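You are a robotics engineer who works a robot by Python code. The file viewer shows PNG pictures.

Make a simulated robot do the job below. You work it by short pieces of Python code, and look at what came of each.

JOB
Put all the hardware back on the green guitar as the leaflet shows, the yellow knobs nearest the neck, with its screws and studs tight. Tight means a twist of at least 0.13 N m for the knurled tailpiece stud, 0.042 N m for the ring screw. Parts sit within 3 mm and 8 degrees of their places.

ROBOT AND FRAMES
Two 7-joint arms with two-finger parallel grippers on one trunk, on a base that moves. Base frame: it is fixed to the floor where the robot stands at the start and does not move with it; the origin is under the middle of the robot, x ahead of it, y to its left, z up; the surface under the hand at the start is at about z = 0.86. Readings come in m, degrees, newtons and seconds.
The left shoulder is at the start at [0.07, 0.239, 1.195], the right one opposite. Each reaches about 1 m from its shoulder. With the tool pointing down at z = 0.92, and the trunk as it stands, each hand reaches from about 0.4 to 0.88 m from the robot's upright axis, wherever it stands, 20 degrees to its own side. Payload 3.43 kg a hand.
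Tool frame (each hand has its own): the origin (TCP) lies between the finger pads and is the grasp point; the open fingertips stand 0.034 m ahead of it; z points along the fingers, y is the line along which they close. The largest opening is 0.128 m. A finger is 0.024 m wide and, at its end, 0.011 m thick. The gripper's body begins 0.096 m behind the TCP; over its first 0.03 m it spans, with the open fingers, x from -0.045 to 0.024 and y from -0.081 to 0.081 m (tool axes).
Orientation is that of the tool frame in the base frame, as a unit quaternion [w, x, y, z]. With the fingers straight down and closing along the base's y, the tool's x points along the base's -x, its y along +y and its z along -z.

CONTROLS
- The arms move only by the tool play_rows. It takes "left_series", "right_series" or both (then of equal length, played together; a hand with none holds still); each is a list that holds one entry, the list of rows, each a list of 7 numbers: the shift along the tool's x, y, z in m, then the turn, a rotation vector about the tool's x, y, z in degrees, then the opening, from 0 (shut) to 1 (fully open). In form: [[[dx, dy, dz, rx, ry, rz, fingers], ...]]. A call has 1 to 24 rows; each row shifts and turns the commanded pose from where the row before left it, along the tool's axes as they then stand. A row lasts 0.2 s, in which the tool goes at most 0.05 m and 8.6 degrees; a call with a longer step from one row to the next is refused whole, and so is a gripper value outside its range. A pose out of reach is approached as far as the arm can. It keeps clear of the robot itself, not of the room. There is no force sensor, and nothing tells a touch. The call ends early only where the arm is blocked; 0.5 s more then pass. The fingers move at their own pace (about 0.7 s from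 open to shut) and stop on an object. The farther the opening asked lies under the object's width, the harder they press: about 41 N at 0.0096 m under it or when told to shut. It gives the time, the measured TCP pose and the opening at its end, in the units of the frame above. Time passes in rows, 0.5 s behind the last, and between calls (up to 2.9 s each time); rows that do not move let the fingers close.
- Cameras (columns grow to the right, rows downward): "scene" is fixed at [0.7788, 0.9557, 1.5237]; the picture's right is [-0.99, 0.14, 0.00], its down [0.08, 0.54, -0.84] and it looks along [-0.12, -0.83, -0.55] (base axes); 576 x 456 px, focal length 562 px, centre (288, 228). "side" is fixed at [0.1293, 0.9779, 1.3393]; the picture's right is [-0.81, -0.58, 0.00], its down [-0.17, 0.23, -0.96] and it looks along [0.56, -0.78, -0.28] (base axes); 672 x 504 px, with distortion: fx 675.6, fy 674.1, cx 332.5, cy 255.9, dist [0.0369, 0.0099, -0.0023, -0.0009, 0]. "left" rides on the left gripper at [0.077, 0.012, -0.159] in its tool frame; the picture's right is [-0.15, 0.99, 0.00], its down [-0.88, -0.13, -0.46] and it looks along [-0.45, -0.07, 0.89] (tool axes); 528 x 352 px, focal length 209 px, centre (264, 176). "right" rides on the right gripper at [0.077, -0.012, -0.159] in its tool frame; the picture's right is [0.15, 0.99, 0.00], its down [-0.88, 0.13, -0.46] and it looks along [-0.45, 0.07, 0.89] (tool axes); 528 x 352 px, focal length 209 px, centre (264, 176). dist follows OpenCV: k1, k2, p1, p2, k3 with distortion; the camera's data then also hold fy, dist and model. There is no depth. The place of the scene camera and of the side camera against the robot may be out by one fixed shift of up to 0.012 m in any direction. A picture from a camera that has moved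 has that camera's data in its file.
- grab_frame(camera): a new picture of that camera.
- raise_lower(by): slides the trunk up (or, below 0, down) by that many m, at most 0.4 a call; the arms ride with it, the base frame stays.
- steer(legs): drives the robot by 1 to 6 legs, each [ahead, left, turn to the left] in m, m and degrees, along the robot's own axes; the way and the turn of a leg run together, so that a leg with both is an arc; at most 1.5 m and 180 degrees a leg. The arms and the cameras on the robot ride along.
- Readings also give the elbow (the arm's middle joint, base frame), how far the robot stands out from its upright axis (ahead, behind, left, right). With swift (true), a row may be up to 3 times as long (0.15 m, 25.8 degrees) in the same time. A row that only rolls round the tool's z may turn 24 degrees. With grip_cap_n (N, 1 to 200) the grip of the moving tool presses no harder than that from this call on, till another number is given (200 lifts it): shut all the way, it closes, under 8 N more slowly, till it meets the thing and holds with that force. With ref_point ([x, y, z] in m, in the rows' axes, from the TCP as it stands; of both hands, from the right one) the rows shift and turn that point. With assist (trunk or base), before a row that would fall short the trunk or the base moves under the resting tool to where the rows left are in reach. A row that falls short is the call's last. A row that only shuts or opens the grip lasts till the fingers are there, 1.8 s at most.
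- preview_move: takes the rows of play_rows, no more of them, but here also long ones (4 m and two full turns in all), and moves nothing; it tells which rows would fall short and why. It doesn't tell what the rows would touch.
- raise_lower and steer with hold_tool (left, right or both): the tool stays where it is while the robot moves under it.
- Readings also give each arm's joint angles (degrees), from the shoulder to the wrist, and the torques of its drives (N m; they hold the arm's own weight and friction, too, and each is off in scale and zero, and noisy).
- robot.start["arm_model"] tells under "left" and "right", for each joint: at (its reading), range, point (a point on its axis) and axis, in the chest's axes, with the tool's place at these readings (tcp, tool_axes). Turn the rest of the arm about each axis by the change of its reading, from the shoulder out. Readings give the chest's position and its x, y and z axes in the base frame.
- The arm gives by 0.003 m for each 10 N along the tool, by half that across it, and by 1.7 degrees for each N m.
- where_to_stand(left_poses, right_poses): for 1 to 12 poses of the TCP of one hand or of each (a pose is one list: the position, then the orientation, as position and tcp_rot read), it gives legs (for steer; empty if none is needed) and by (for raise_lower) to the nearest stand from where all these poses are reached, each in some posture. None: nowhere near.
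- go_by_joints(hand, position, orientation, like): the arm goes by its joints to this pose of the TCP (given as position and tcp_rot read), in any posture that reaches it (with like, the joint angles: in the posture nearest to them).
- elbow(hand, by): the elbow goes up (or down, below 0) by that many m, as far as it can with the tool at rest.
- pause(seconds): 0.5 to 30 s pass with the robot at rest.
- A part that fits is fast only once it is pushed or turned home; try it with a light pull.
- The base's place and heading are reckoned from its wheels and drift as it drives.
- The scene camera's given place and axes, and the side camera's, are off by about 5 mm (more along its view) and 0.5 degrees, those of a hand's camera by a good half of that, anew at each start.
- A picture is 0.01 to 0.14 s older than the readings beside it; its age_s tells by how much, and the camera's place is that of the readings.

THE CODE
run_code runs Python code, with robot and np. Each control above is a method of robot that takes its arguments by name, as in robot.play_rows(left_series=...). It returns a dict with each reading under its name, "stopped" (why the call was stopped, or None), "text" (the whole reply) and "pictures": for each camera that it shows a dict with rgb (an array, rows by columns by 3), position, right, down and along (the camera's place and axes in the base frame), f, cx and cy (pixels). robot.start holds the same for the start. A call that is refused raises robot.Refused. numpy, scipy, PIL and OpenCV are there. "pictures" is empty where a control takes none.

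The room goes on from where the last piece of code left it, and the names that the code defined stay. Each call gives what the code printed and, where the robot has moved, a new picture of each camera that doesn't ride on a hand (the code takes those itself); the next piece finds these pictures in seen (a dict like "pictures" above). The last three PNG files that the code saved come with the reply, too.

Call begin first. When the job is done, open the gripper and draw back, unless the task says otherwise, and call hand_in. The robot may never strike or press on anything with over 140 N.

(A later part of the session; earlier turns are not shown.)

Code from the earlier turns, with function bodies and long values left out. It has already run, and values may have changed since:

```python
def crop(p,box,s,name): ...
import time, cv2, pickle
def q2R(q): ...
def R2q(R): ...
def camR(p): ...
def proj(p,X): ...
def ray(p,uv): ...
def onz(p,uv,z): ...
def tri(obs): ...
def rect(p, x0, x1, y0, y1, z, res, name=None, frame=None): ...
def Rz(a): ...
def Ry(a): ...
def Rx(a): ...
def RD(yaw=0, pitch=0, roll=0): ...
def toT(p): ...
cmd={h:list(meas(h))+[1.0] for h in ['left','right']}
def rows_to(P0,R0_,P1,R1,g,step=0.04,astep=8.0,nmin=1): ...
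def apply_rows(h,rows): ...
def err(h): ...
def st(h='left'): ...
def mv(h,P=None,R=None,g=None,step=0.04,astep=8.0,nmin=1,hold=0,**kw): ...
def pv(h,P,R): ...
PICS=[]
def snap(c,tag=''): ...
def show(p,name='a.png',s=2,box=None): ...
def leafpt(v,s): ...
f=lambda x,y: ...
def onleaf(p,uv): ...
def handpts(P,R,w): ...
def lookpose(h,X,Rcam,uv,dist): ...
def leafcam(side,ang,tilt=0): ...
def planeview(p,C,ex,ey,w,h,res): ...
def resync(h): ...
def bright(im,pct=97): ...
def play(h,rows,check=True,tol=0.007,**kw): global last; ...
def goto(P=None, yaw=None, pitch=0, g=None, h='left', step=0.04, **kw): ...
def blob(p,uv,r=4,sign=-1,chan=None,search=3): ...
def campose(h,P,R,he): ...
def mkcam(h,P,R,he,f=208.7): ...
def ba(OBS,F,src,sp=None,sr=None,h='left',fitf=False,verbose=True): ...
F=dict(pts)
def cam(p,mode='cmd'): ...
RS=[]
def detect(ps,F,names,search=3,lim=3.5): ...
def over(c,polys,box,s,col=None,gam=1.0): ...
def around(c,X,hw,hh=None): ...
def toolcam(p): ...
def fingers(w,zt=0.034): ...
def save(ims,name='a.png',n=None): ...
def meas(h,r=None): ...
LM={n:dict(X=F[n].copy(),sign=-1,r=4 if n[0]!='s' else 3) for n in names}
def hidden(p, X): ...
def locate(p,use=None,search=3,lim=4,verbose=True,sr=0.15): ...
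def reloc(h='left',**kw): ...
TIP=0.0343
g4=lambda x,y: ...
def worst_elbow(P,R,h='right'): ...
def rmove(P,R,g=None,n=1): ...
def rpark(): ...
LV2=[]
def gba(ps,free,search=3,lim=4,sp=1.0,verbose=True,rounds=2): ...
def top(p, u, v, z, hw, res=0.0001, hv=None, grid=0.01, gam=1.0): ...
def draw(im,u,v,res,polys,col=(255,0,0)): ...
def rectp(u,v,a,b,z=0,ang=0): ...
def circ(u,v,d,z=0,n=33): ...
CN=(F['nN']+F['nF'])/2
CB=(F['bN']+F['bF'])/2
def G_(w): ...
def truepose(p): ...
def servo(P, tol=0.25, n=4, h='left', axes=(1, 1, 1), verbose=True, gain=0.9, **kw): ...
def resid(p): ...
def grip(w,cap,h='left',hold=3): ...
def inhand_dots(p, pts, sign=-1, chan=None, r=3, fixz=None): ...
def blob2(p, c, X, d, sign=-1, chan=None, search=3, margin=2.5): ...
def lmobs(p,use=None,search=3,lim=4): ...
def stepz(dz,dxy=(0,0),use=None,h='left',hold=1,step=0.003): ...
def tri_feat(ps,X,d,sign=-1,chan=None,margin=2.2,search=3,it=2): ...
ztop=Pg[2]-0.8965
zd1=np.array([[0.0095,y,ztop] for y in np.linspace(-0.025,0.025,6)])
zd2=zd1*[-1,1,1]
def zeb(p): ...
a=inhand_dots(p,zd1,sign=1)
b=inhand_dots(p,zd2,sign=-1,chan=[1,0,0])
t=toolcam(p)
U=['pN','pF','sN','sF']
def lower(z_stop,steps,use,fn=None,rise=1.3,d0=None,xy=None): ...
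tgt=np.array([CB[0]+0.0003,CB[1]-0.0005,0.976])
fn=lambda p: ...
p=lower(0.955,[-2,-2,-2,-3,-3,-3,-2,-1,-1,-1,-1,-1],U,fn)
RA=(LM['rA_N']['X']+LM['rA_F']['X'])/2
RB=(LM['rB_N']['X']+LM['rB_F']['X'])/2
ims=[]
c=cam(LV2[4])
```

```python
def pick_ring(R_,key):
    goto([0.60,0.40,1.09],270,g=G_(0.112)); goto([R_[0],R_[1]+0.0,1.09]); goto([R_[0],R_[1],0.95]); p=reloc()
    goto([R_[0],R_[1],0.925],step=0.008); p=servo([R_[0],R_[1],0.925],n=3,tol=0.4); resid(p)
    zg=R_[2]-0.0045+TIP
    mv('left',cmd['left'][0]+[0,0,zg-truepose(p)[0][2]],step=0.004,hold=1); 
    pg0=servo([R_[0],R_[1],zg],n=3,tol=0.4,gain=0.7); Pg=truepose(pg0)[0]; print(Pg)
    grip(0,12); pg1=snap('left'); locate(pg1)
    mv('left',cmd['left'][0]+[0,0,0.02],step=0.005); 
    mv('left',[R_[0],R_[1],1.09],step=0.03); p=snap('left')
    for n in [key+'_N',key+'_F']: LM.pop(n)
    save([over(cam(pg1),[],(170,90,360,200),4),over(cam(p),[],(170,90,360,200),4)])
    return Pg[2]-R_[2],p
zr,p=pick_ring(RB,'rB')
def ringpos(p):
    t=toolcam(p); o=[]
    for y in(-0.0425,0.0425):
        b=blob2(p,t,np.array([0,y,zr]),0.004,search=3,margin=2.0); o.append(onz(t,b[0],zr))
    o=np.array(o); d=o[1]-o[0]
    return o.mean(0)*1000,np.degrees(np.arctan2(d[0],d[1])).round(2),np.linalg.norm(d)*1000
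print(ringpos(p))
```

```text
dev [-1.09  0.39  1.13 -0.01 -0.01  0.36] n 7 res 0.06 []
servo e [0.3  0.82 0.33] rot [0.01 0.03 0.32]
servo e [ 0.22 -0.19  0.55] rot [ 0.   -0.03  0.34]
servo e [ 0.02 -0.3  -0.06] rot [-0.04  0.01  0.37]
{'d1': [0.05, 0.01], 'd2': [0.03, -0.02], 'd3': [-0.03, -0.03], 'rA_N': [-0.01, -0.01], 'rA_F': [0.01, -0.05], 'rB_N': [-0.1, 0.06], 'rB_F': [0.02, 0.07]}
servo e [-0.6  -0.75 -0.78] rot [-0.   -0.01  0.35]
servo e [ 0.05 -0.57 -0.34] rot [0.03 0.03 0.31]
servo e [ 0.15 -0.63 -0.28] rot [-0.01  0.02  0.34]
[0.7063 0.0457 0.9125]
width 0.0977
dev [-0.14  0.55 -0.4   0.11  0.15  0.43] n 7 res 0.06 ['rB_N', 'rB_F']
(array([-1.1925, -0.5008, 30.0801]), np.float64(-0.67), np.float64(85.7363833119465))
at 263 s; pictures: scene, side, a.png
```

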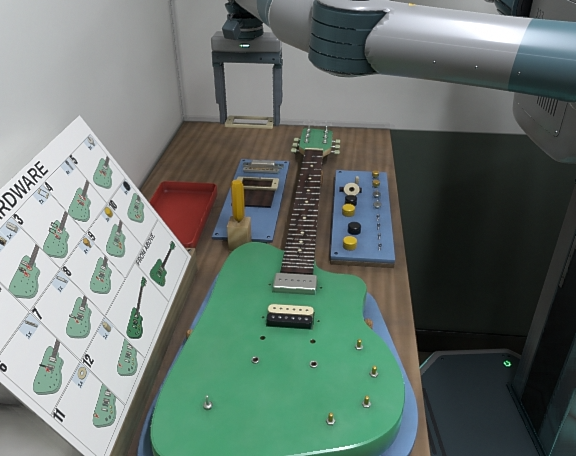

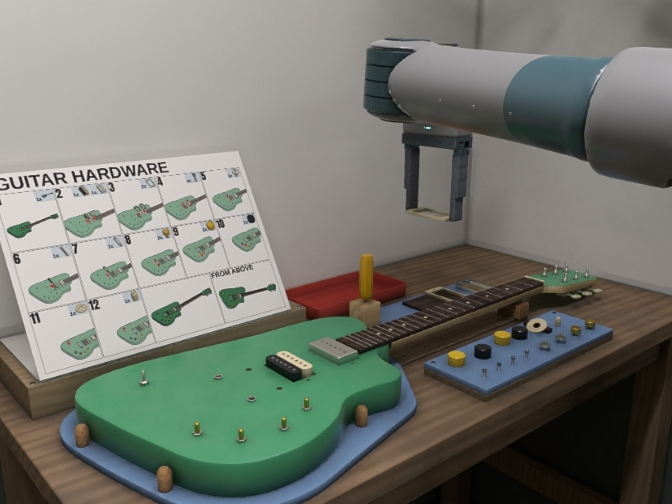

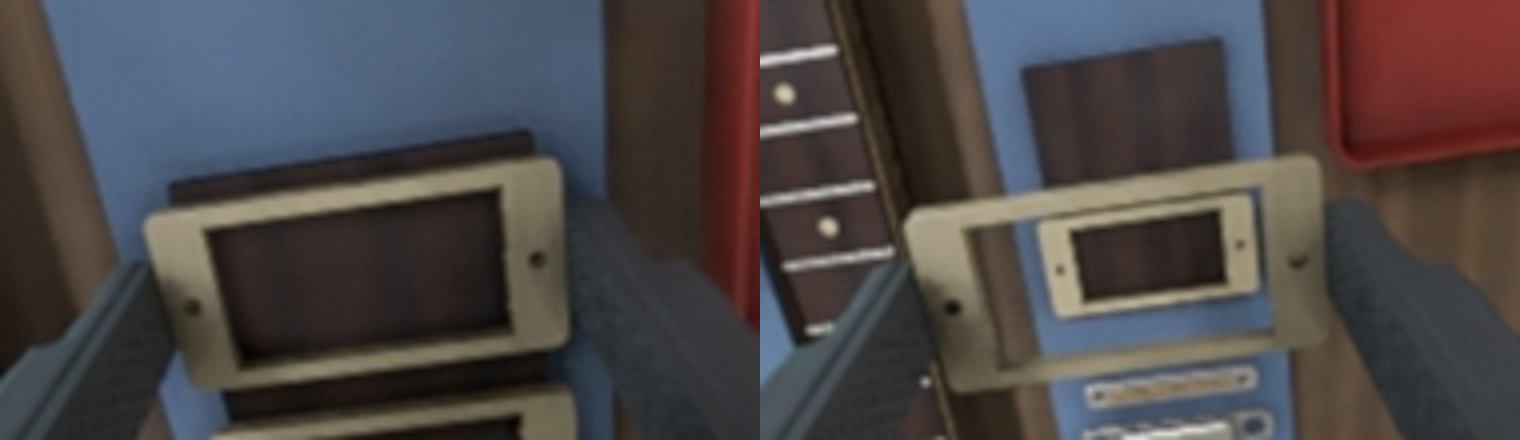

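```python
U=['bN','bF','pN','pF']
print(ringpos(PICS[-2]),ringpos(PICS[-3]))
goto([0.60,0.25,1.09]); goto([CN[0],CN[1],1.02]); goto([CN[0],CN[1],0.98],step=0.015); p=reloc(use=U)
print(ringpos(p))
def edgefit(c,segs,chan,pol,w=2.5):
    # sub-pixel offsets (m) of straight edges on a level plane: seg=(A,B,normal)
    g=c['rgb'].astype(np.float32)@np.array(chan,np.float32); out=[]
    for (A,B,n),s in zip(segs,pol):
        A,B,n=map(np.array,(A,B,n)); t=np.linspace(0,1,25)[:,None]; offs=np.linspace(-w,w,51)*1e-3
        prof=[]
        for o in offs:
            uv=(proj(c,A+(B-A)*t+n*o)-0.5).astype(np.float32); prof.append(cv2.remap(g,uv[None,:,0],uv[None,:,1],cv2.INTER_CUBIC).mean())
        d=np.gradient(np.array(prof))*(s or 1); d=np.abs(d) if s==0 else d
        k=np.argmax(d); m=np.clip(d-0.5*d[k],0,None)*(abs(offs-offs[k])<0.0012); out.append((m*offs).sum()/m.sum()*1000)
    return np.round(out,2)
t=toolcam(p)
segs=[([-.015,-.0355,zr],[.015,-.0355,zr],[0,1,0]),([-.015,.0355,zr],[.015,.0355,zr],[0,1,0]),([.0195,-.03,zr],[.0195,-.01,zr],[1,0,0]),([.0195,.01,zr],[.0195,.03,zr],[1,0,0]),([-.024,-.04,zr],[-.024,-.02,zr],[1,0,0]),([-.024,.02,zr],[-.024,.04,zr],[1,0,0])]
print(edgefit(t,segs,[1,0,-0.5],[0]*6))
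save([over(t,[rectp(-0.0007,-0.0003,.048,.098,zr),rectp(-0.0007,-0.0003,.039,.071,zr)],(190,110,340,200),8,gam=0.8)])
```

```text
(array([-0.6907, -0.5291, 30.0801]), np.float64(-0.03), np.float64(85.62596300604395)) (array([-0.6426,  0.0801, 30.0801]), np.float64(-0.17), np.float64(85.34888717961377))
dev [-0.68  1.37 -0.71 -0.   -0.01  0.25] n 3 res 0.03 []
(array([-0.8893, -0.676 , 30.0801]), np.float64(0.22), np.float64(86.15452433025736))
[-0.29 -0.54 -1.15 -0.56 -0.96 -1.27]
at 268 s; pictures: scene, side, a.png
```

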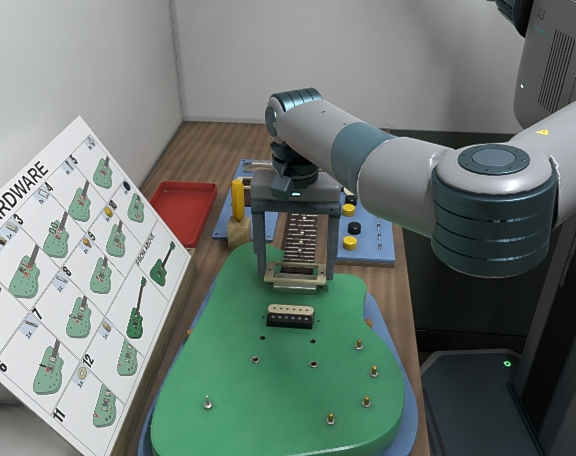

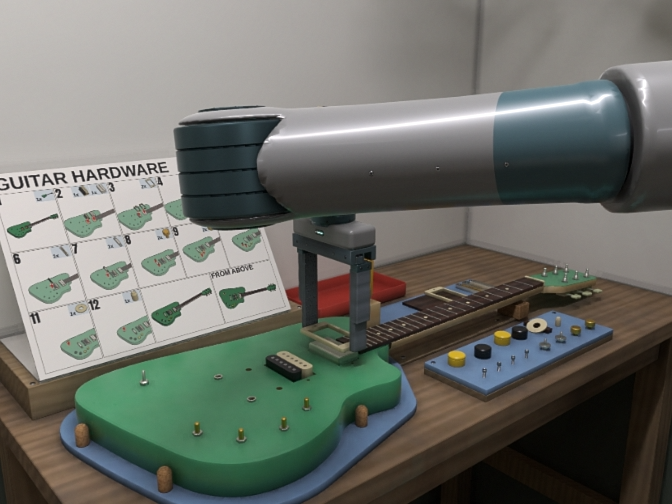

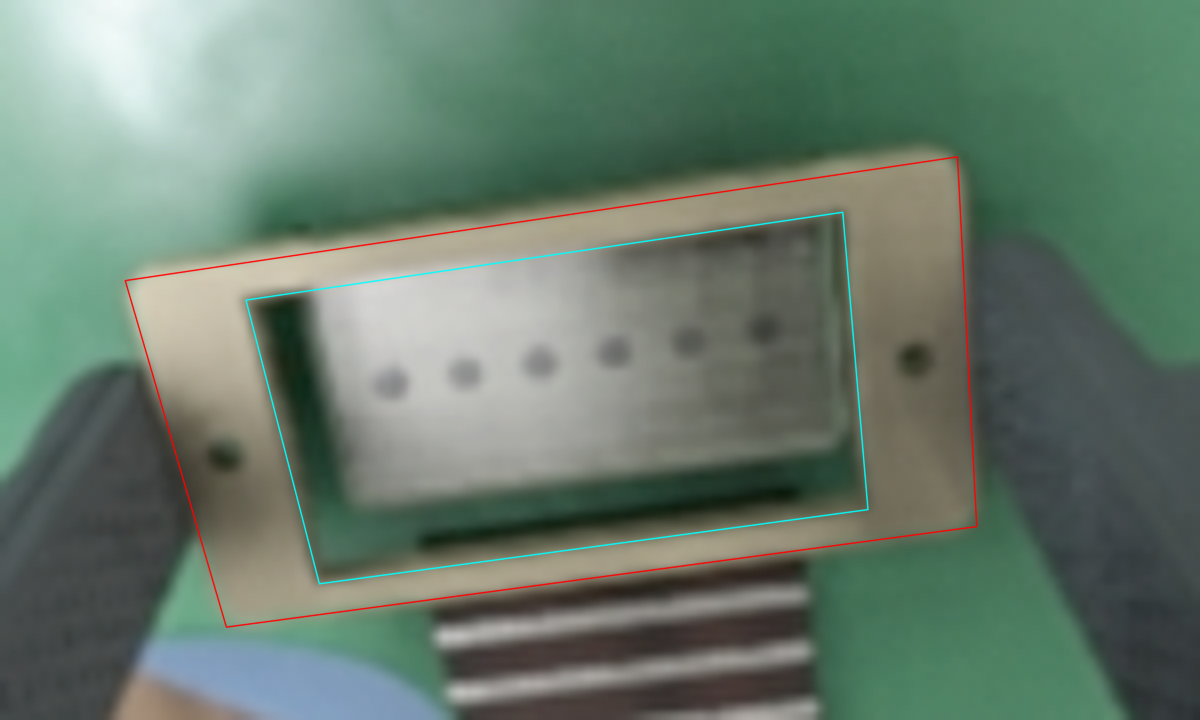

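```python
tgt=np.array([0.5813,0.39275,0.9685])
goto(tgt+[0,0,0.004],step=0.004); goto(tgt,step=0.002)
p=servo(tgt,tol=0.3,n=7,use=U,axes=(1,1,0),gain=0.7); print(truepose(p)[0])
fn=lambda p:ringpos(p)
p=lower(0.9527,[-2,-2,-2,-2,-2,-2,-1.5,-1,-1,-1,-1,-1],U,fn,rise=1.5)
save([over(cam(p),[],(190,100,340,200),6)])
```

```text
servo e [-0.22  0.22 -0.  ] rot [-0.02 -0.02  0.25]
[0.5815 0.3925 0.9689]
cmd [0.5813 0.3927 0.9665] true [0.5818 0.3919 0.9667] dev [ 0.49 -0.84  0.2  -0.   -0.02  0.27] w 0.0977
     (array([-0.7068, -0.5478, 30.0801]), np.float64(0.08), np.float64(85.93446263429172))
cmd [0.5813 0.3927 0.9645] true [0.5818 0.3925 0.9653] dev [ 0.46 -0.28  0.83  0.03 -0.02  0.25] w 0.0977
     (array([-0.6402, -0.553 , 30.0801]), np.float64(0.01), np.float64(85.85315834589593))
cmd [0.5813 0.3927 0.9625] true [0.5817 0.3925 0.9652] dev [ 0.43 -0.3   2.74  0.04 -0.02  0.24] w 0.0977
     (array([-0.6638, -0.572 , 30.0801]), np.float64(0.01), np.float64(85.83294724861142))
at 272 s; pictures: scene, side, a.png
```

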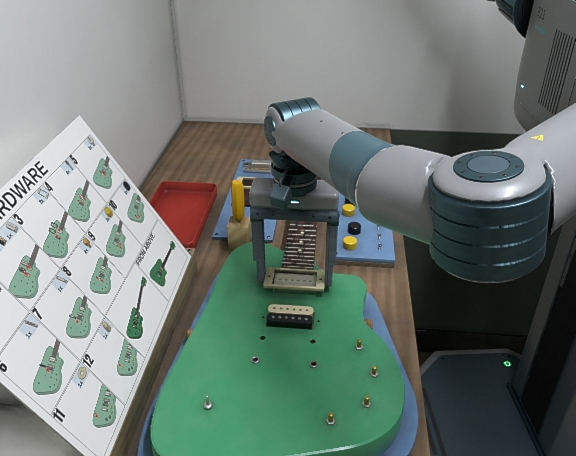

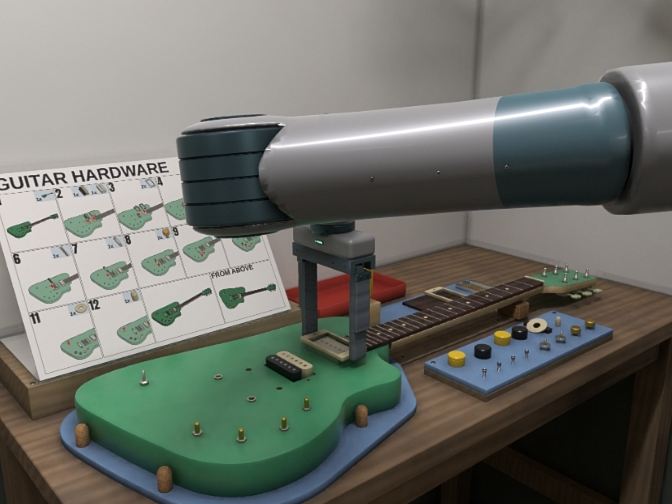

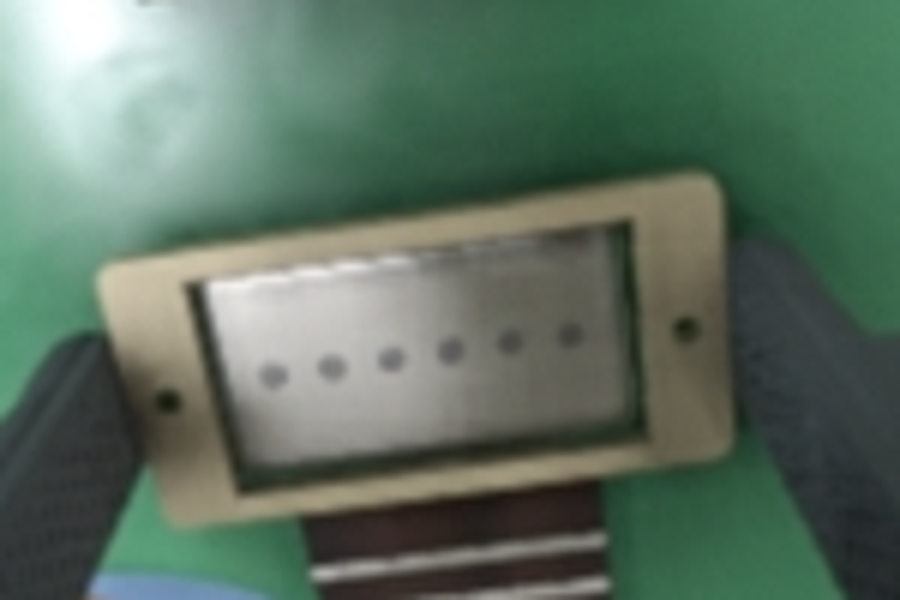

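```python
pb_=p
p=stepz(2.0,(0,0),U)
c=cam(pb_)
D=np.array([onz(c,blob2(pb_,c,np.array([0.5811+du,0.392,0.9301]),0.0045,margin=2.2)[0],0.9301) for du in np.linspace(-.025,.025,6)]); print(D,D.mean(0),np.degrees(np.polyfit(D[:,0],D[:,1],1)[0]))
Pt,Rt=truepose(pb_); zt=Pt[2]-zr; print(Pt,zt)
u0,v0=0.5811,0.392
segs=[([u0-.0355,v0-.015,zt],[u0-.0355,v0+.015,zt],[1,0,0]),([u0+.0355,v0-.015,zt],[u0+.0355,v0+.015,zt],[1,0,0]),
([u0-.03,v0-.0195,zt],[u0-.01,v0-.0195,zt],[0,1,0]),([u0+.01,v0-.0195,zt],[u0+.03,v0-.0195,zt],[0,1,0]),
([u0-.04,v0-.024,zt],[u0-.02,v0-.024,zt],[0,1,0]),([u0+.02,v0-.024,zt],[u0+.04,v0-.024,zt],[0,1,0]),
([u0-.049,v0-.02,zt],[u0-.049,v0+.02,zt],[1,0,0]),([u0+.049,v0-.02,zt],[u0+.049,v0+.02,zt],[1,0,0]),
([u0-.04,v0+.024,zt],[u0-.02,v0+.024,zt],[0,1,0]),([u0+.02,v0+.024,zt],[u0+.04,v0+.024,zt],[0,1,0])]
print(edgefit(c,segs,[1,0,0],[-1,1,-1,-1,1,1,1,-1,-1,-1],w=1.8))
a=draw(top(pb_,u0,v0,0.9297,0.055,0.00008,0.03),u0,v0,0.00008,[rectp(u0,v0,.070,.038)])
b=draw(top(pb_,u0,v0,zt,0.055,0.00008,0.03),u0,v0,0.00008,[rectp(u0,v0,.071,.039),rectp(u0,v0,.098,.048)])
save([a,b],'a.png',1)
```

```text
cmd [0.5813 0.3927 0.9645] true [0.5817 0.3924 0.9653] dev [ 0.38 -0.34  0.76  0.02 -0.02  0.21] w 0.0977
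[[0.5556 0.3915 0.9301]
 [0.5656 0.3915 0.9301]
 [0.5758 0.3915 0.9301]
 [0.5859 0.3916 0.9301]
 [0.5959 0.3918 0.9301]
 [0.6058 0.3916 0.9301]] [0.5808 0.3916 0.9301] 0.26014732163228604
[0.5817 0.3925 0.9652] 0.9351572111552982
[ 0.11  0.14 -0.09 -0.14 -0.55 -0.67 -0.1   0.72  0.52  1.15]
at 272 s; pictures: scene, side, a.png
```

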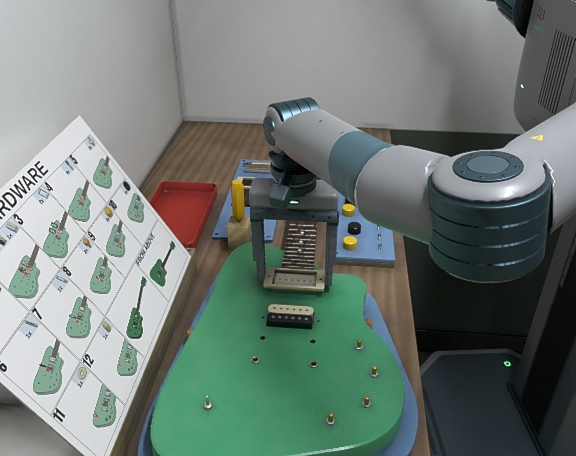

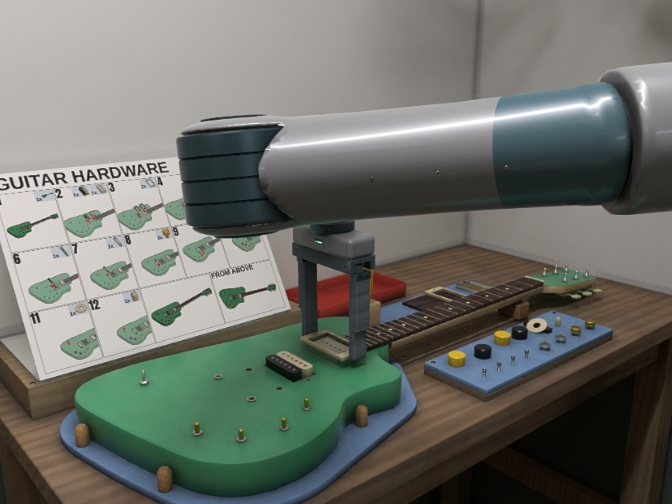

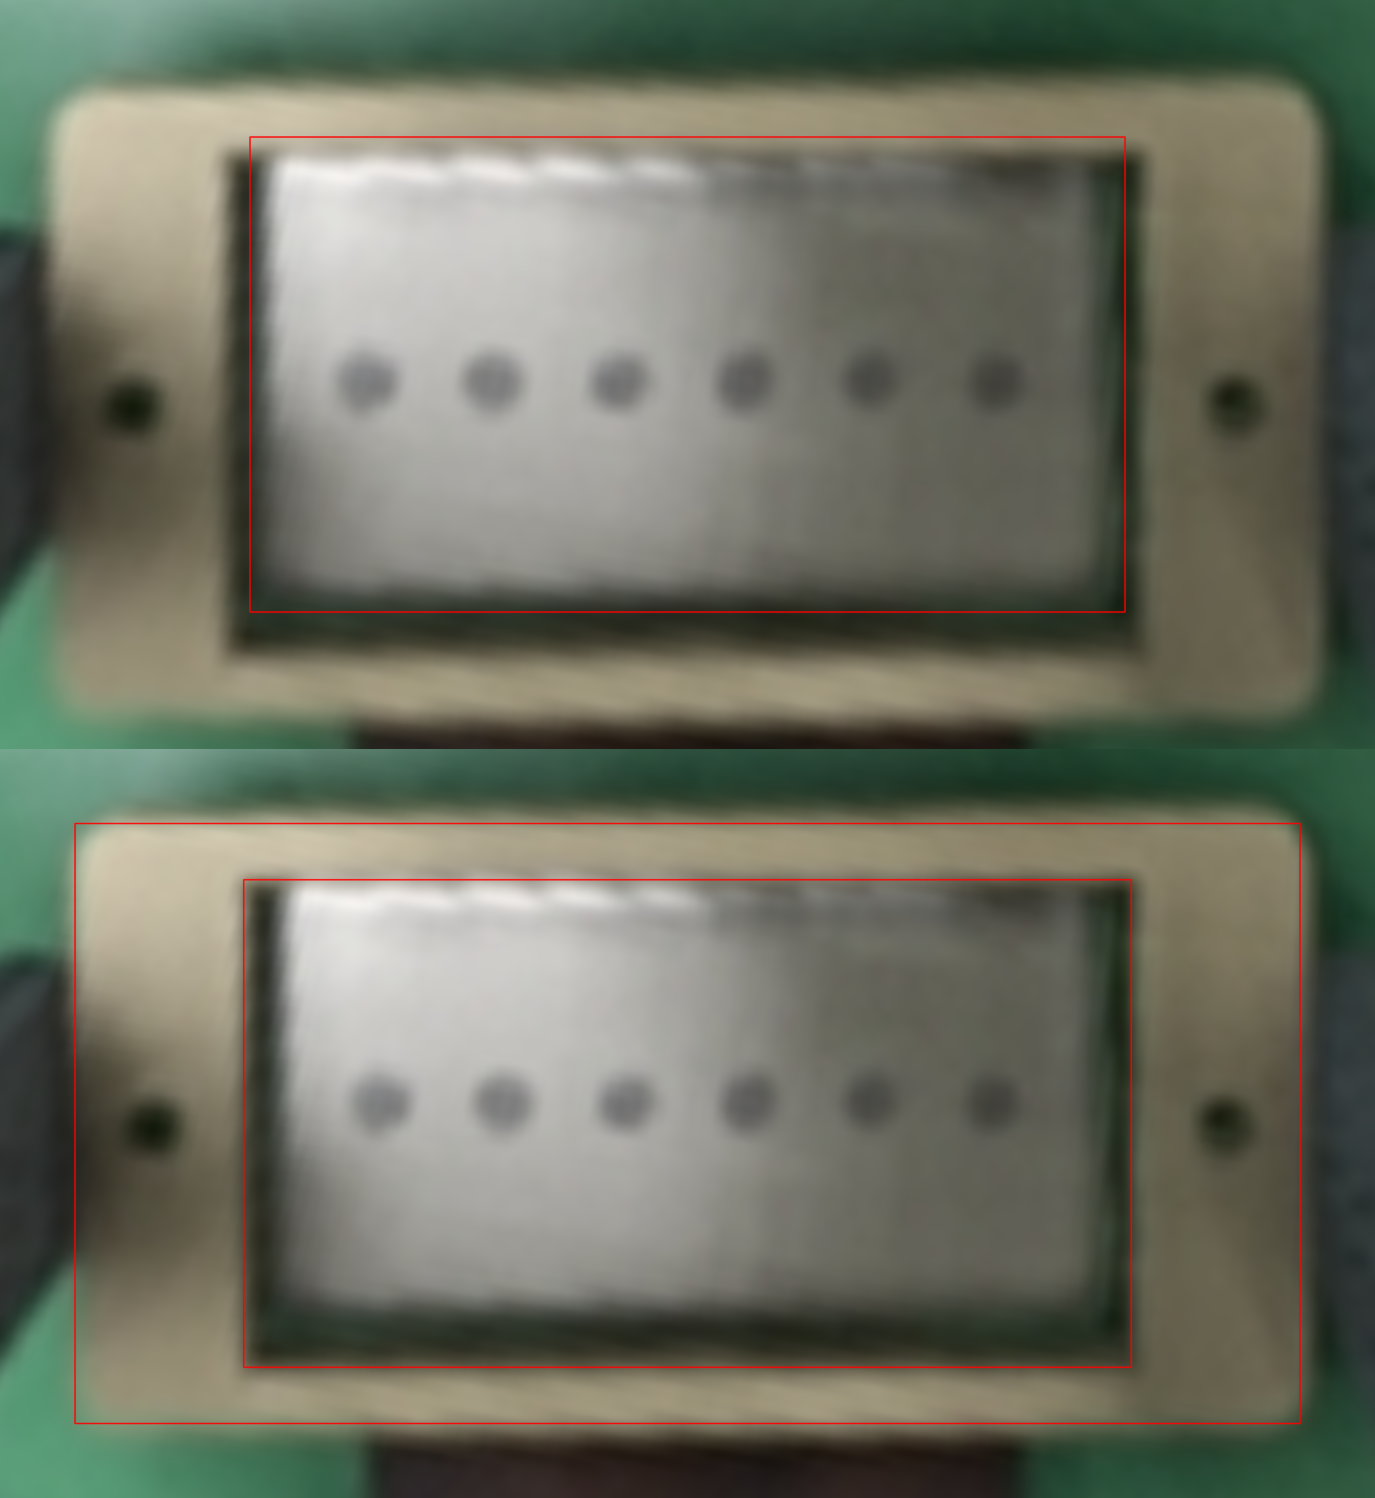

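```python
for d in [(-0.5,-0.1),(-0.4,-0.1),(-0.3,0),(-0.3,0)]:
    p=stepz(-0.2,d,U)
    if truepose(p)[0][2]<0.9646: break
```

```text
cmd [0.5808 0.3926 0.9643] true [0.5808 0.3916 0.9639] dev [ 0.04 -1.05 -0.38  0.01 -0.02  0.24] w 0.0977
at 273 s; pictures: scene, side
```

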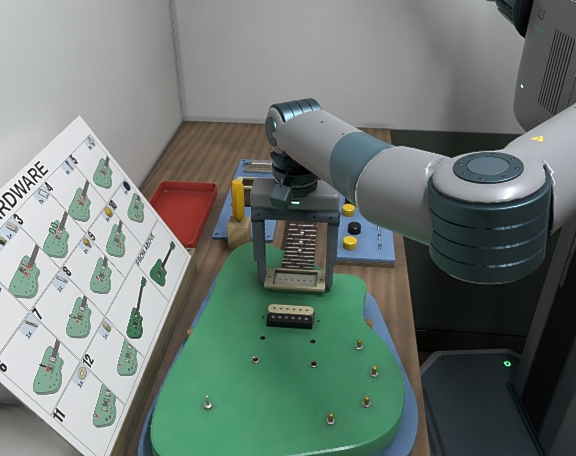

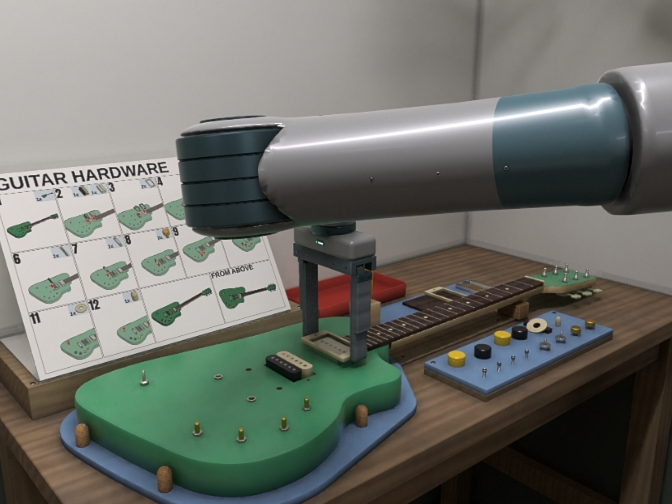

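```python
p=stepz(-2,(0.2,0.5),U)
p=lower(0.9527,[-2,-2,-2,-1.5,-1,-1,-1,-1,-1],U,None,rise=1.3,d0=0.0,xy=(0.5812,0.3927))
def ringedges(p,u0,v0,zt):
    segs=[([u0-.0355,v0-.015,zt],[u0-.0355,v0+.015,zt],[1,0,0]),([u0+.0355,v0-.015,zt],[u0+.0355,v0+.015,zt],[1,0,0]),
([u0-.049,v0-.02,zt],[u0-.049,v0+.02,zt],[1,0,0]),([u0+.049,v0-.02,zt],[u0+.049,v0+.02,zt],[1,0,0]),
([u0-.04,v0-.024,zt],[u0-.02,v0-.024,zt],[0,1,0]),([u0+.02,v0-.024,zt],[u0+.04,v0-.024,zt],[0,1,0]),
([u0-.04,v0+.024,zt],[u0-.02,v0+.024,zt],[0,1,0]),([u0+.02,v0+.024,zt],[u0+.04,v0+.024,zt],[0,1,0])]
    return edgefit(cam(p),segs,[1,0,0],[-1,1,1,-1,1,1,-1,-1],w=1.8)
print(ringpos(p))
save([over(cam(p),[],(190,100,340,200),6)])
```

```text
cmd [0.581  0.3931 0.9623] true [0.5809 0.3921 0.962 ] dev [-0.12 -1.04 -0.32  0.   -0.02  0.25] w 0.0977
cmd [0.581  0.3931 0.9603] true [0.5809 0.3925 0.96  ] dev [-0.1  -0.65 -0.31 -0.01 -0.02  0.29] w 0.0977
cmd [0.5812 0.3933 0.9583] true [0.5809 0.3928 0.9579] dev [-0.26 -0.49 -0.4  -0.01 -0.02  0.29] w 0.0977
cmd [0.5813 0.3932 0.9563] true [0.5819 0.3924 0.9557] dev [ 0.6  -0.86 -0.6  -0.   -0.03  0.27] w 0.0977
cmd [0.581  0.3934 0.9548] true [0.581  0.3928 0.9548] dev [ 0.03 -0.64 -0.04 -0.01 -0.02  0.3 ] w 0.0977
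cmd [0.5811 0.3934 0.9538] true [0.5809 0.3928 0.9538] dev [-0.12 -0.52  0.03 -0.   -0.02  0.3 ] w 0.0977
cmd [0.5812 0.3933 0.9528] true [0.581  0.3929 0.9534] dev [-0.15 -0.39  0.64  0.01 -0.01  0.31] w 0.0977
cmd [0.5813 0.3932 0.9518] true [0.5811 0.3929 0.9535] dev [-0.21 -0.34  1.73  0.   -0.01  0.32] w 0.0977
(array([-0.6677, -0.548 , 30.0801]), np.float64(-0.02), np.float64(85.7761622479846))
at 277 s; pictures: scene, side, a.png
```

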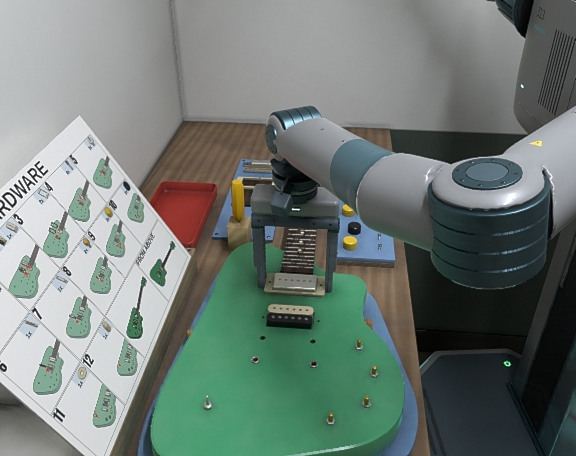

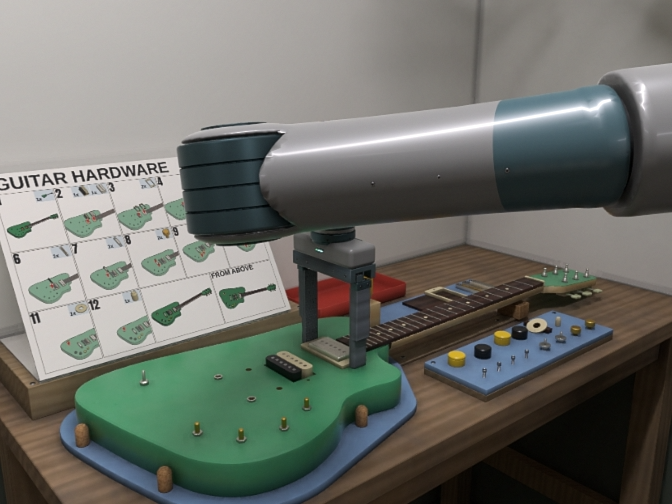

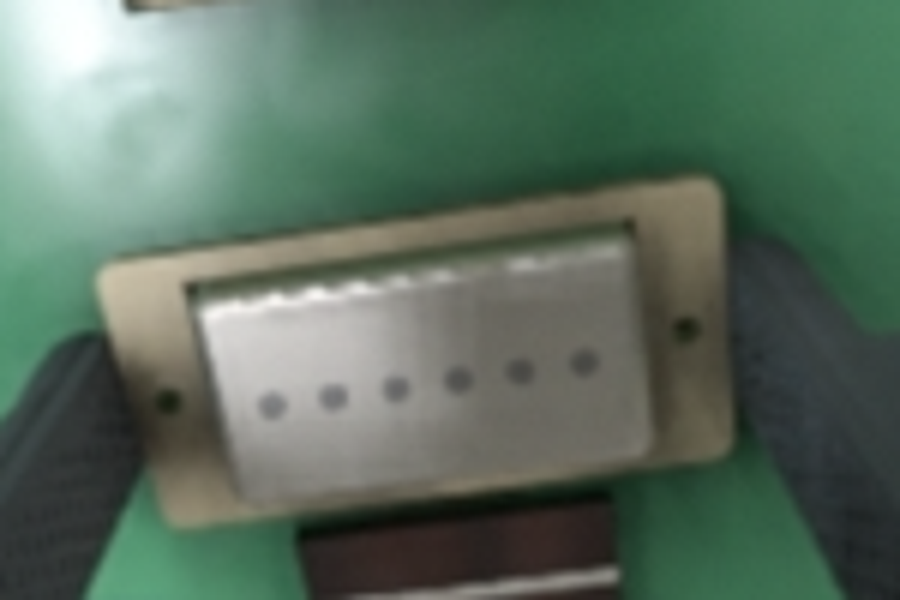

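```python
mv('left',cmd['left'][0]+[0,0,0.0008]); grip(0.108,12)
mv('left',cmd['left'][0]+[0,0,0.03],step=0.01)
goto([0.58,0.44,0.99],g=1.0); p=snap('left'); locate(p,use=['bN','bF','pN','pF','sN','sF']); print(ringedges(p,0.5808,0.392,0.9233))
c=cam(p)
D=np.array([onz(c,blob2(p,c,np.array([0.581+du,0.4718+0.0095,0.9293]),0.0045,sign=1,margin=2.2)[0],0.9293) for du in np.linspace(-.025,.025,6)]); print('zebra',D.mean(0)-[0,0.0095,0],np.degrees(np.polyfit(D[:,0],D[:,1],1)[0]))
for n in('nN','nF'): LM.pop(n)
zr,p=pick_ring(RA,'rA')
print(ringpos(PICS[-3]),ringpos(PICS[-2]),ringpos(p))
```

```text
width 0.1087
dev [ 0.8   0.09 -0.62  0.   -0.03  0.22] n 5 res 0.06 []
[-0.7   1.44  0.22  1.1  -1.   -0.69  0.45  0.68]
zebra [0.5813 0.4722 0.9293] 0.2465423223313312
dev [ 0.69 -1.31  0.69  0.02  0.1   0.47] n 7 res 0.05 []
servo e [-0.34 -0.27 -0.03] rot [0.02 0.14 0.47]
{'d0': [0.04, -0.01], 'd1': [0.04, -0.05], 'd2': [-0.03, 0.02], 'rA_N': [-0.06, 0.22], 'rA_F': [0.09, -0.07], 'br_N': [-0.07, -0.04], 'br_F': [-0.02, 0.08]}
servo e [-0.2  -0.42 -0.1 ] rot [0.03 0.13 0.44]
servo e [-0.22 -0.74 -0.22] rot [-0.03  0.09  0.53]
servo e [ 0.14  0.46 -0.05] rot [-0.03  0.1   0.49]
[ 0.7064 -0.0176  0.9126]
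width 0.0976
dev [0.61 0.61 0.7  0.04 0.03 0.59] n 7 res 0.1 ['rA_N']
(array([ 0.3913,  0.1478, 29.8513]), np.float64(-0.27), np.float64(85.25461775032967)) (array([-0.0741, -0.5297, 29.8513]), np.float64(0.1), np.float64(85.32560904837355)) (array([-0.5229, -0.4606, 29.8513]), np.float64(-0.62), np.float64(85.64101595035476))
at 296 s; pictures: scene, side, a.png
```

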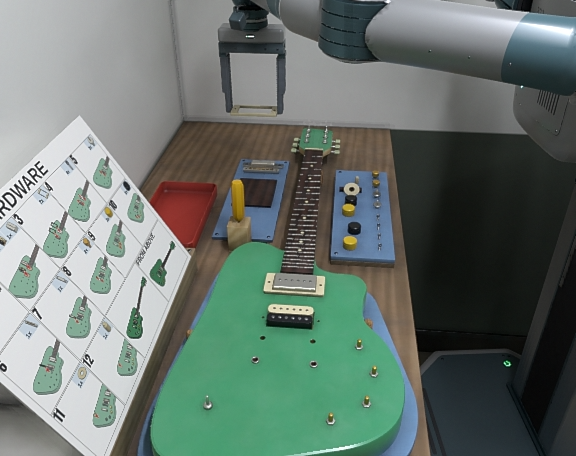

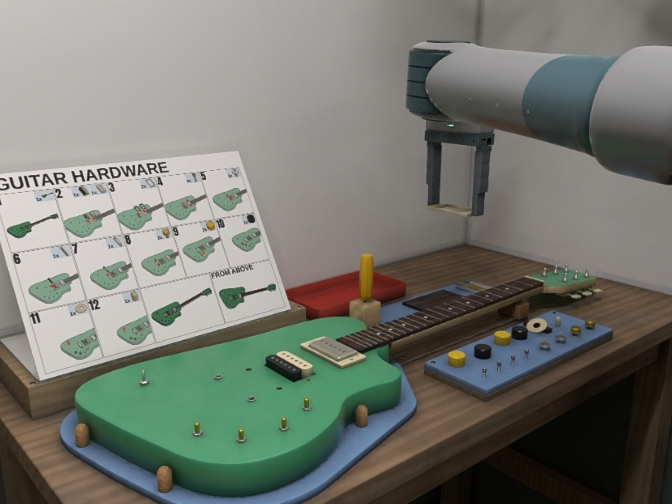

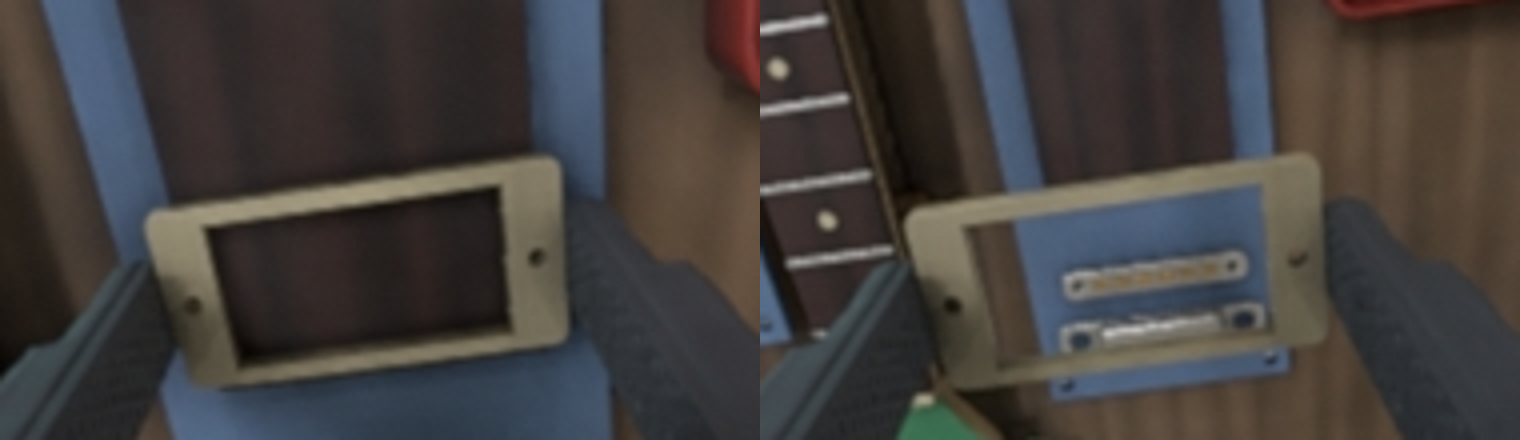

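```python
U=['pN','pF','sN','sF']
goto([0.60,0.25,1.09]); goto([CB[0],CB[1],1.02]); goto([CB[0],CB[1],0.98],step=0.015); p=reloc(use=U)
goto([CB[0]+0.0003,CB[1],0.972],step=0.004); goto([CB[0]+0.0003,CB[1],0.968],step=0.002); p=snap('left'); locate(p,use=U)
def zebrapos(p):
    c=cam(p); D=np.array([onz(c,blob2(p,c,np.array([0.581+du,0.4718+0.0095,0.9293]),0.0045,sign=1,margin=2.2)[0],0.9293) for du in np.linspace(-.025,.025,6)])
    E=np.array([onz(c,blob2(p,c,np.array([0.581+du,0.4718-0.0095,0.9293]),0.0045,sign=-1,chan=[1,0,0],margin=2.2)[0],0.9293) for du in np.linspace(-.025,.025,6)])
    return D.mean(0)-[0,0.0095,0],E.mean(0)+[0,0.0095,0],np.degrees(np.polyfit(D[:,0],D[:,1],1)[0]).round(2)
print(zebrapos(p),ringpos(p),truepose(p)[0]); print(ringedges(p,0.581,0.472,truepose(p)[0][2]-zr))
save([over(cam(p),[],(190,100,340,200),6)])
```

```text
dev [ 0.08  0.23 -0.11  0.04 -0.01  0.15] n 4 res 0.06 []
dev [-0.28  0.33 -0.11  0.05 -0.01  0.2 ] n 4 res 0.09 []
(array([0.5812, 0.4719, 0.9293]), array([0.5813, 0.4716, 0.9293]), np.float64(-0.21)) (array([-0.0307, -0.5864, 29.8513]), np.float64(-0.07), np.float64(85.33268993212275)) [0.5809 0.4721 0.9679]
[ 0.31 -0.58 -0.4  -0.19 -0.05 -0.17  0.84  0.96]
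at 304 s; pictures: scene, side, a.png
```

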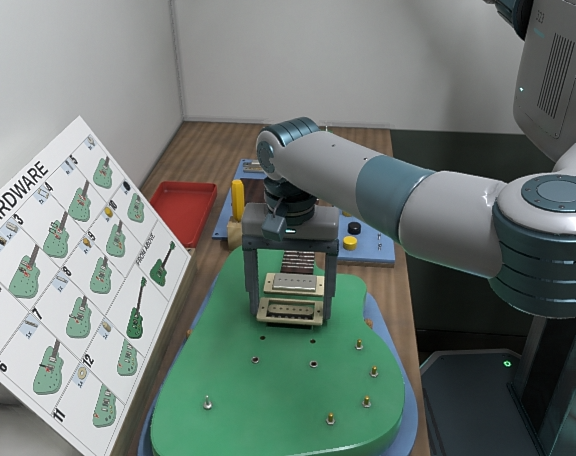

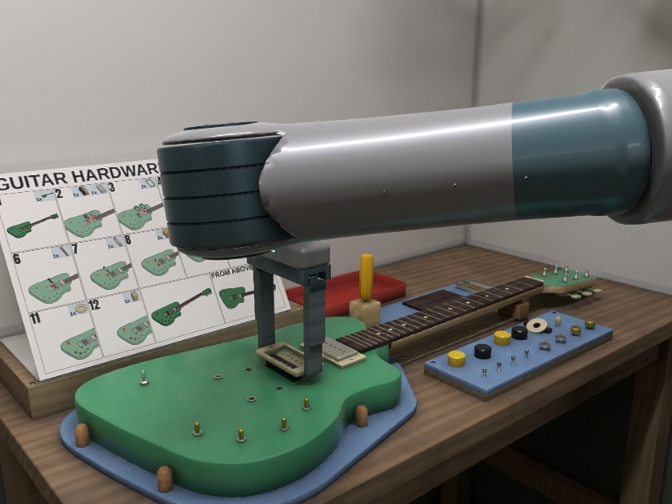

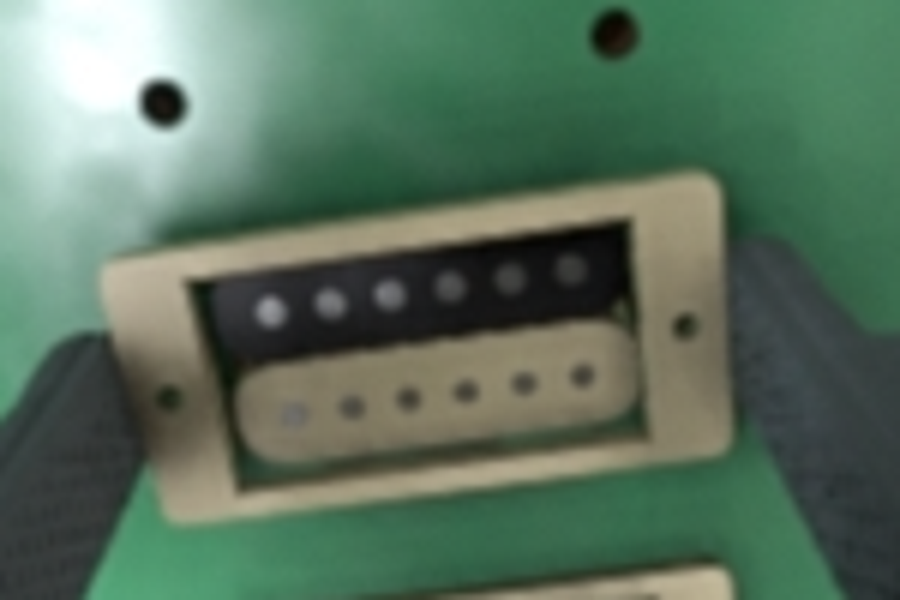

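```python
tgt=np.array([0.5813,0.4718,0.9665])
p=servo(tgt,tol=0.25,n=7,use=U,axes=(1,1,0),gain=0.7); print(truepose(p)[0])
p=lower(0.9527,[-2,-1.5,-1.5,-2,-2,-2,-1.5,-1,-1,-1,-1,-1],U,None,rise=1.3,xy=(0.5813,0.4718))
```

```text
servo e [ 0.4 -0.3 -0. ] rot [ 0.05 -0.01  0.2 ]
servo e [ 0.53 -0.18 -0.  ] rot [ 0.04 -0.01  0.17]
servo e [-0.57  0.08 -0.  ] rot [ 0.01 -0.01  0.16]
servo e [-0.53  0.14 -0.  ] rot [ 0.01 -0.    0.15]
servo e [ 0.41 -0.27 -0.  ] rot [ 0.03 -0.01  0.16]
servo e [ 0.47 -0.32 -0.  ] rot [ 0.02 -0.01  0.17]
servo e [-0.49 -0.14 -0.  ] rot [ 0.03 -0.01  0.17]
[0.5818 0.4719 0.9672]
cmd [0.5817 0.4712 0.966 ] true [0.5813 0.4718 0.9653] dev [-0.37  0.58 -0.73  0.03 -0.01  0.15] w 0.0976
cmd [0.5817 0.4712 0.9645] true [0.5814 0.4716 0.9641] dev [-0.28  0.37 -0.37  0.04 -0.01  0.17] w 0.0976
cmd [0.5816 0.4713 0.963 ] true [0.5815 0.4719 0.9629] dev [-0.1   0.56 -0.14  0.05  0.01  0.15] w 0.0976
cmd [0.5815 0.4713 0.961 ] true [0.5809 0.4716 0.9605] dev [-0.61  0.31 -0.5   0.06  0.01  0.15] w 0.0976
cmd [0.5817 0.4714 0.959 ] true [0.5809 0.4716 0.9586] dev [-0.79  0.27 -0.45  0.05 -0.    0.19] w 0.0976
cmd [0.5819 0.4715 0.957 ] true [0.5809 0.472  0.9571] dev [-1.03  0.56  0.11  0.05  0.01  0.15] w 0.0976
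cmd [0.5821 0.4714 0.9555] true [0.5819 0.472  0.9549] dev [-0.19  0.66 -0.64  0.02  0.    0.17] w 0.0976
cmd [0.5818 0.4712 0.9545] true [0.582  0.4719 0.9548] dev [ 0.17  0.65  0.27  0.03 -0.01  0.16] w 0.0976
cmd [0.5815 0.4712 0.9535] true [0.5821 0.4715 0.9537] dev [0.62 0.27 0.24 0.06 0.   0.19] w 0.0976
cmd [0.5811 0.4714 0.9525] true [0.5814 0.4716 0.9537] dev [0.28 0.26 1.19 0.05 0.   0.15] w 0.0976
at 313 s; pictures: scene, side
```

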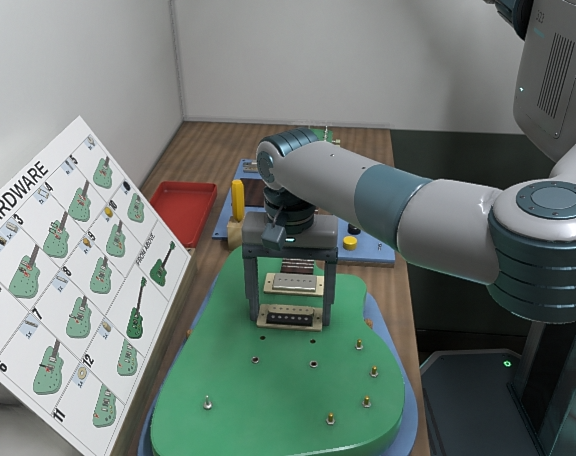

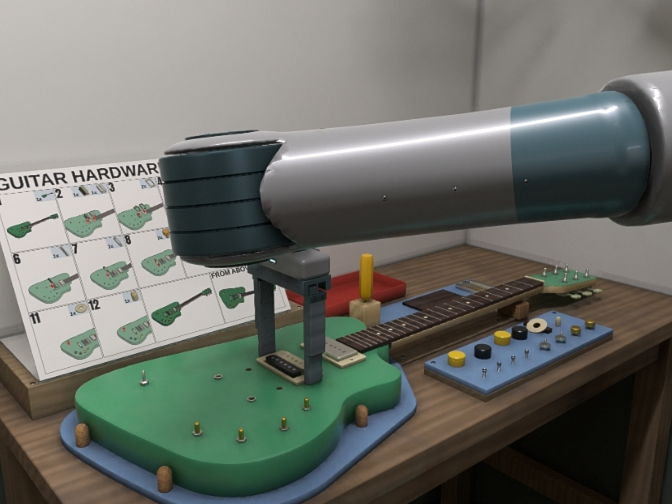

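```python
mv('left',cmd['left'][0]+[0,0,0.0008]); grip(0.108,12)
mv('left',cmd['left'][0]+[0,0,0.03],step=0.01)
for n in('bN','bF'): LM.pop(n)
V=[]
for yaw,P in [(270,[0.58,0.44,0.98]),(270,[0.58,0.38,0.98]),(180,[0.55,0.44,0.98]),(90,[0.58,0.50,0.98]),(90,[0.58,0.43,0.98]),(0,[0.61,0.42,0.98])]:
    goto(P,yaw,g=1.0); mv('left',hold=1); V.append(snap('left')); locate(V[-1])
ZR=0.9233
RH={}
for n in ['nN','nF','bN','bF']:
    X,e=tri_feat(V,[F[n][0],F[n][1],ZR],0.004,margin=2.0); RH[n]=X; print(n,X,e,((X-F[n])*1000).round(2))
save([top(q,0.581,0.432,ZR,0.06,0.00022,0.075) for q in V],'a.png',3)
```

```text
width 0.1089
dev [-0.33  0.94  0.65  0.02 -0.01  0.18] n 3 res 0.04 []
locate: too few []
dev [-0.67  0.94 -0.99  0.01  0.01  0.33] n 5 res 0.04 []
dev [-0.54  0.88 -0.78  0.02 -0.06  0.19] n 4 res 0.08 []
dev [-0.5   0.93 -1.04 -0.   -0.04  0.07] n 2 res 0.04 []
dev [-0.16  0.54 -1.18  0.08  0.14  0.33] n 6 res 0.08 []
nN [0.5393 0.3927 0.925 ] (6, np.float64(0.4)) [0.88 0.73 6.68]
nF [0.624  0.3927 0.9251] (6, np.float64(0.7)) [0.82 0.71 6.95]
bN [0.5388 0.472  0.9247] (6, np.float64(0.7)) [0.39 0.22 6.4 ]
bF [0.6236 0.4718 0.9247] (6, np.float64(0.9)) [0.31 0.02 6.41]
at 330 s; pictures: scene, side, a.png
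```

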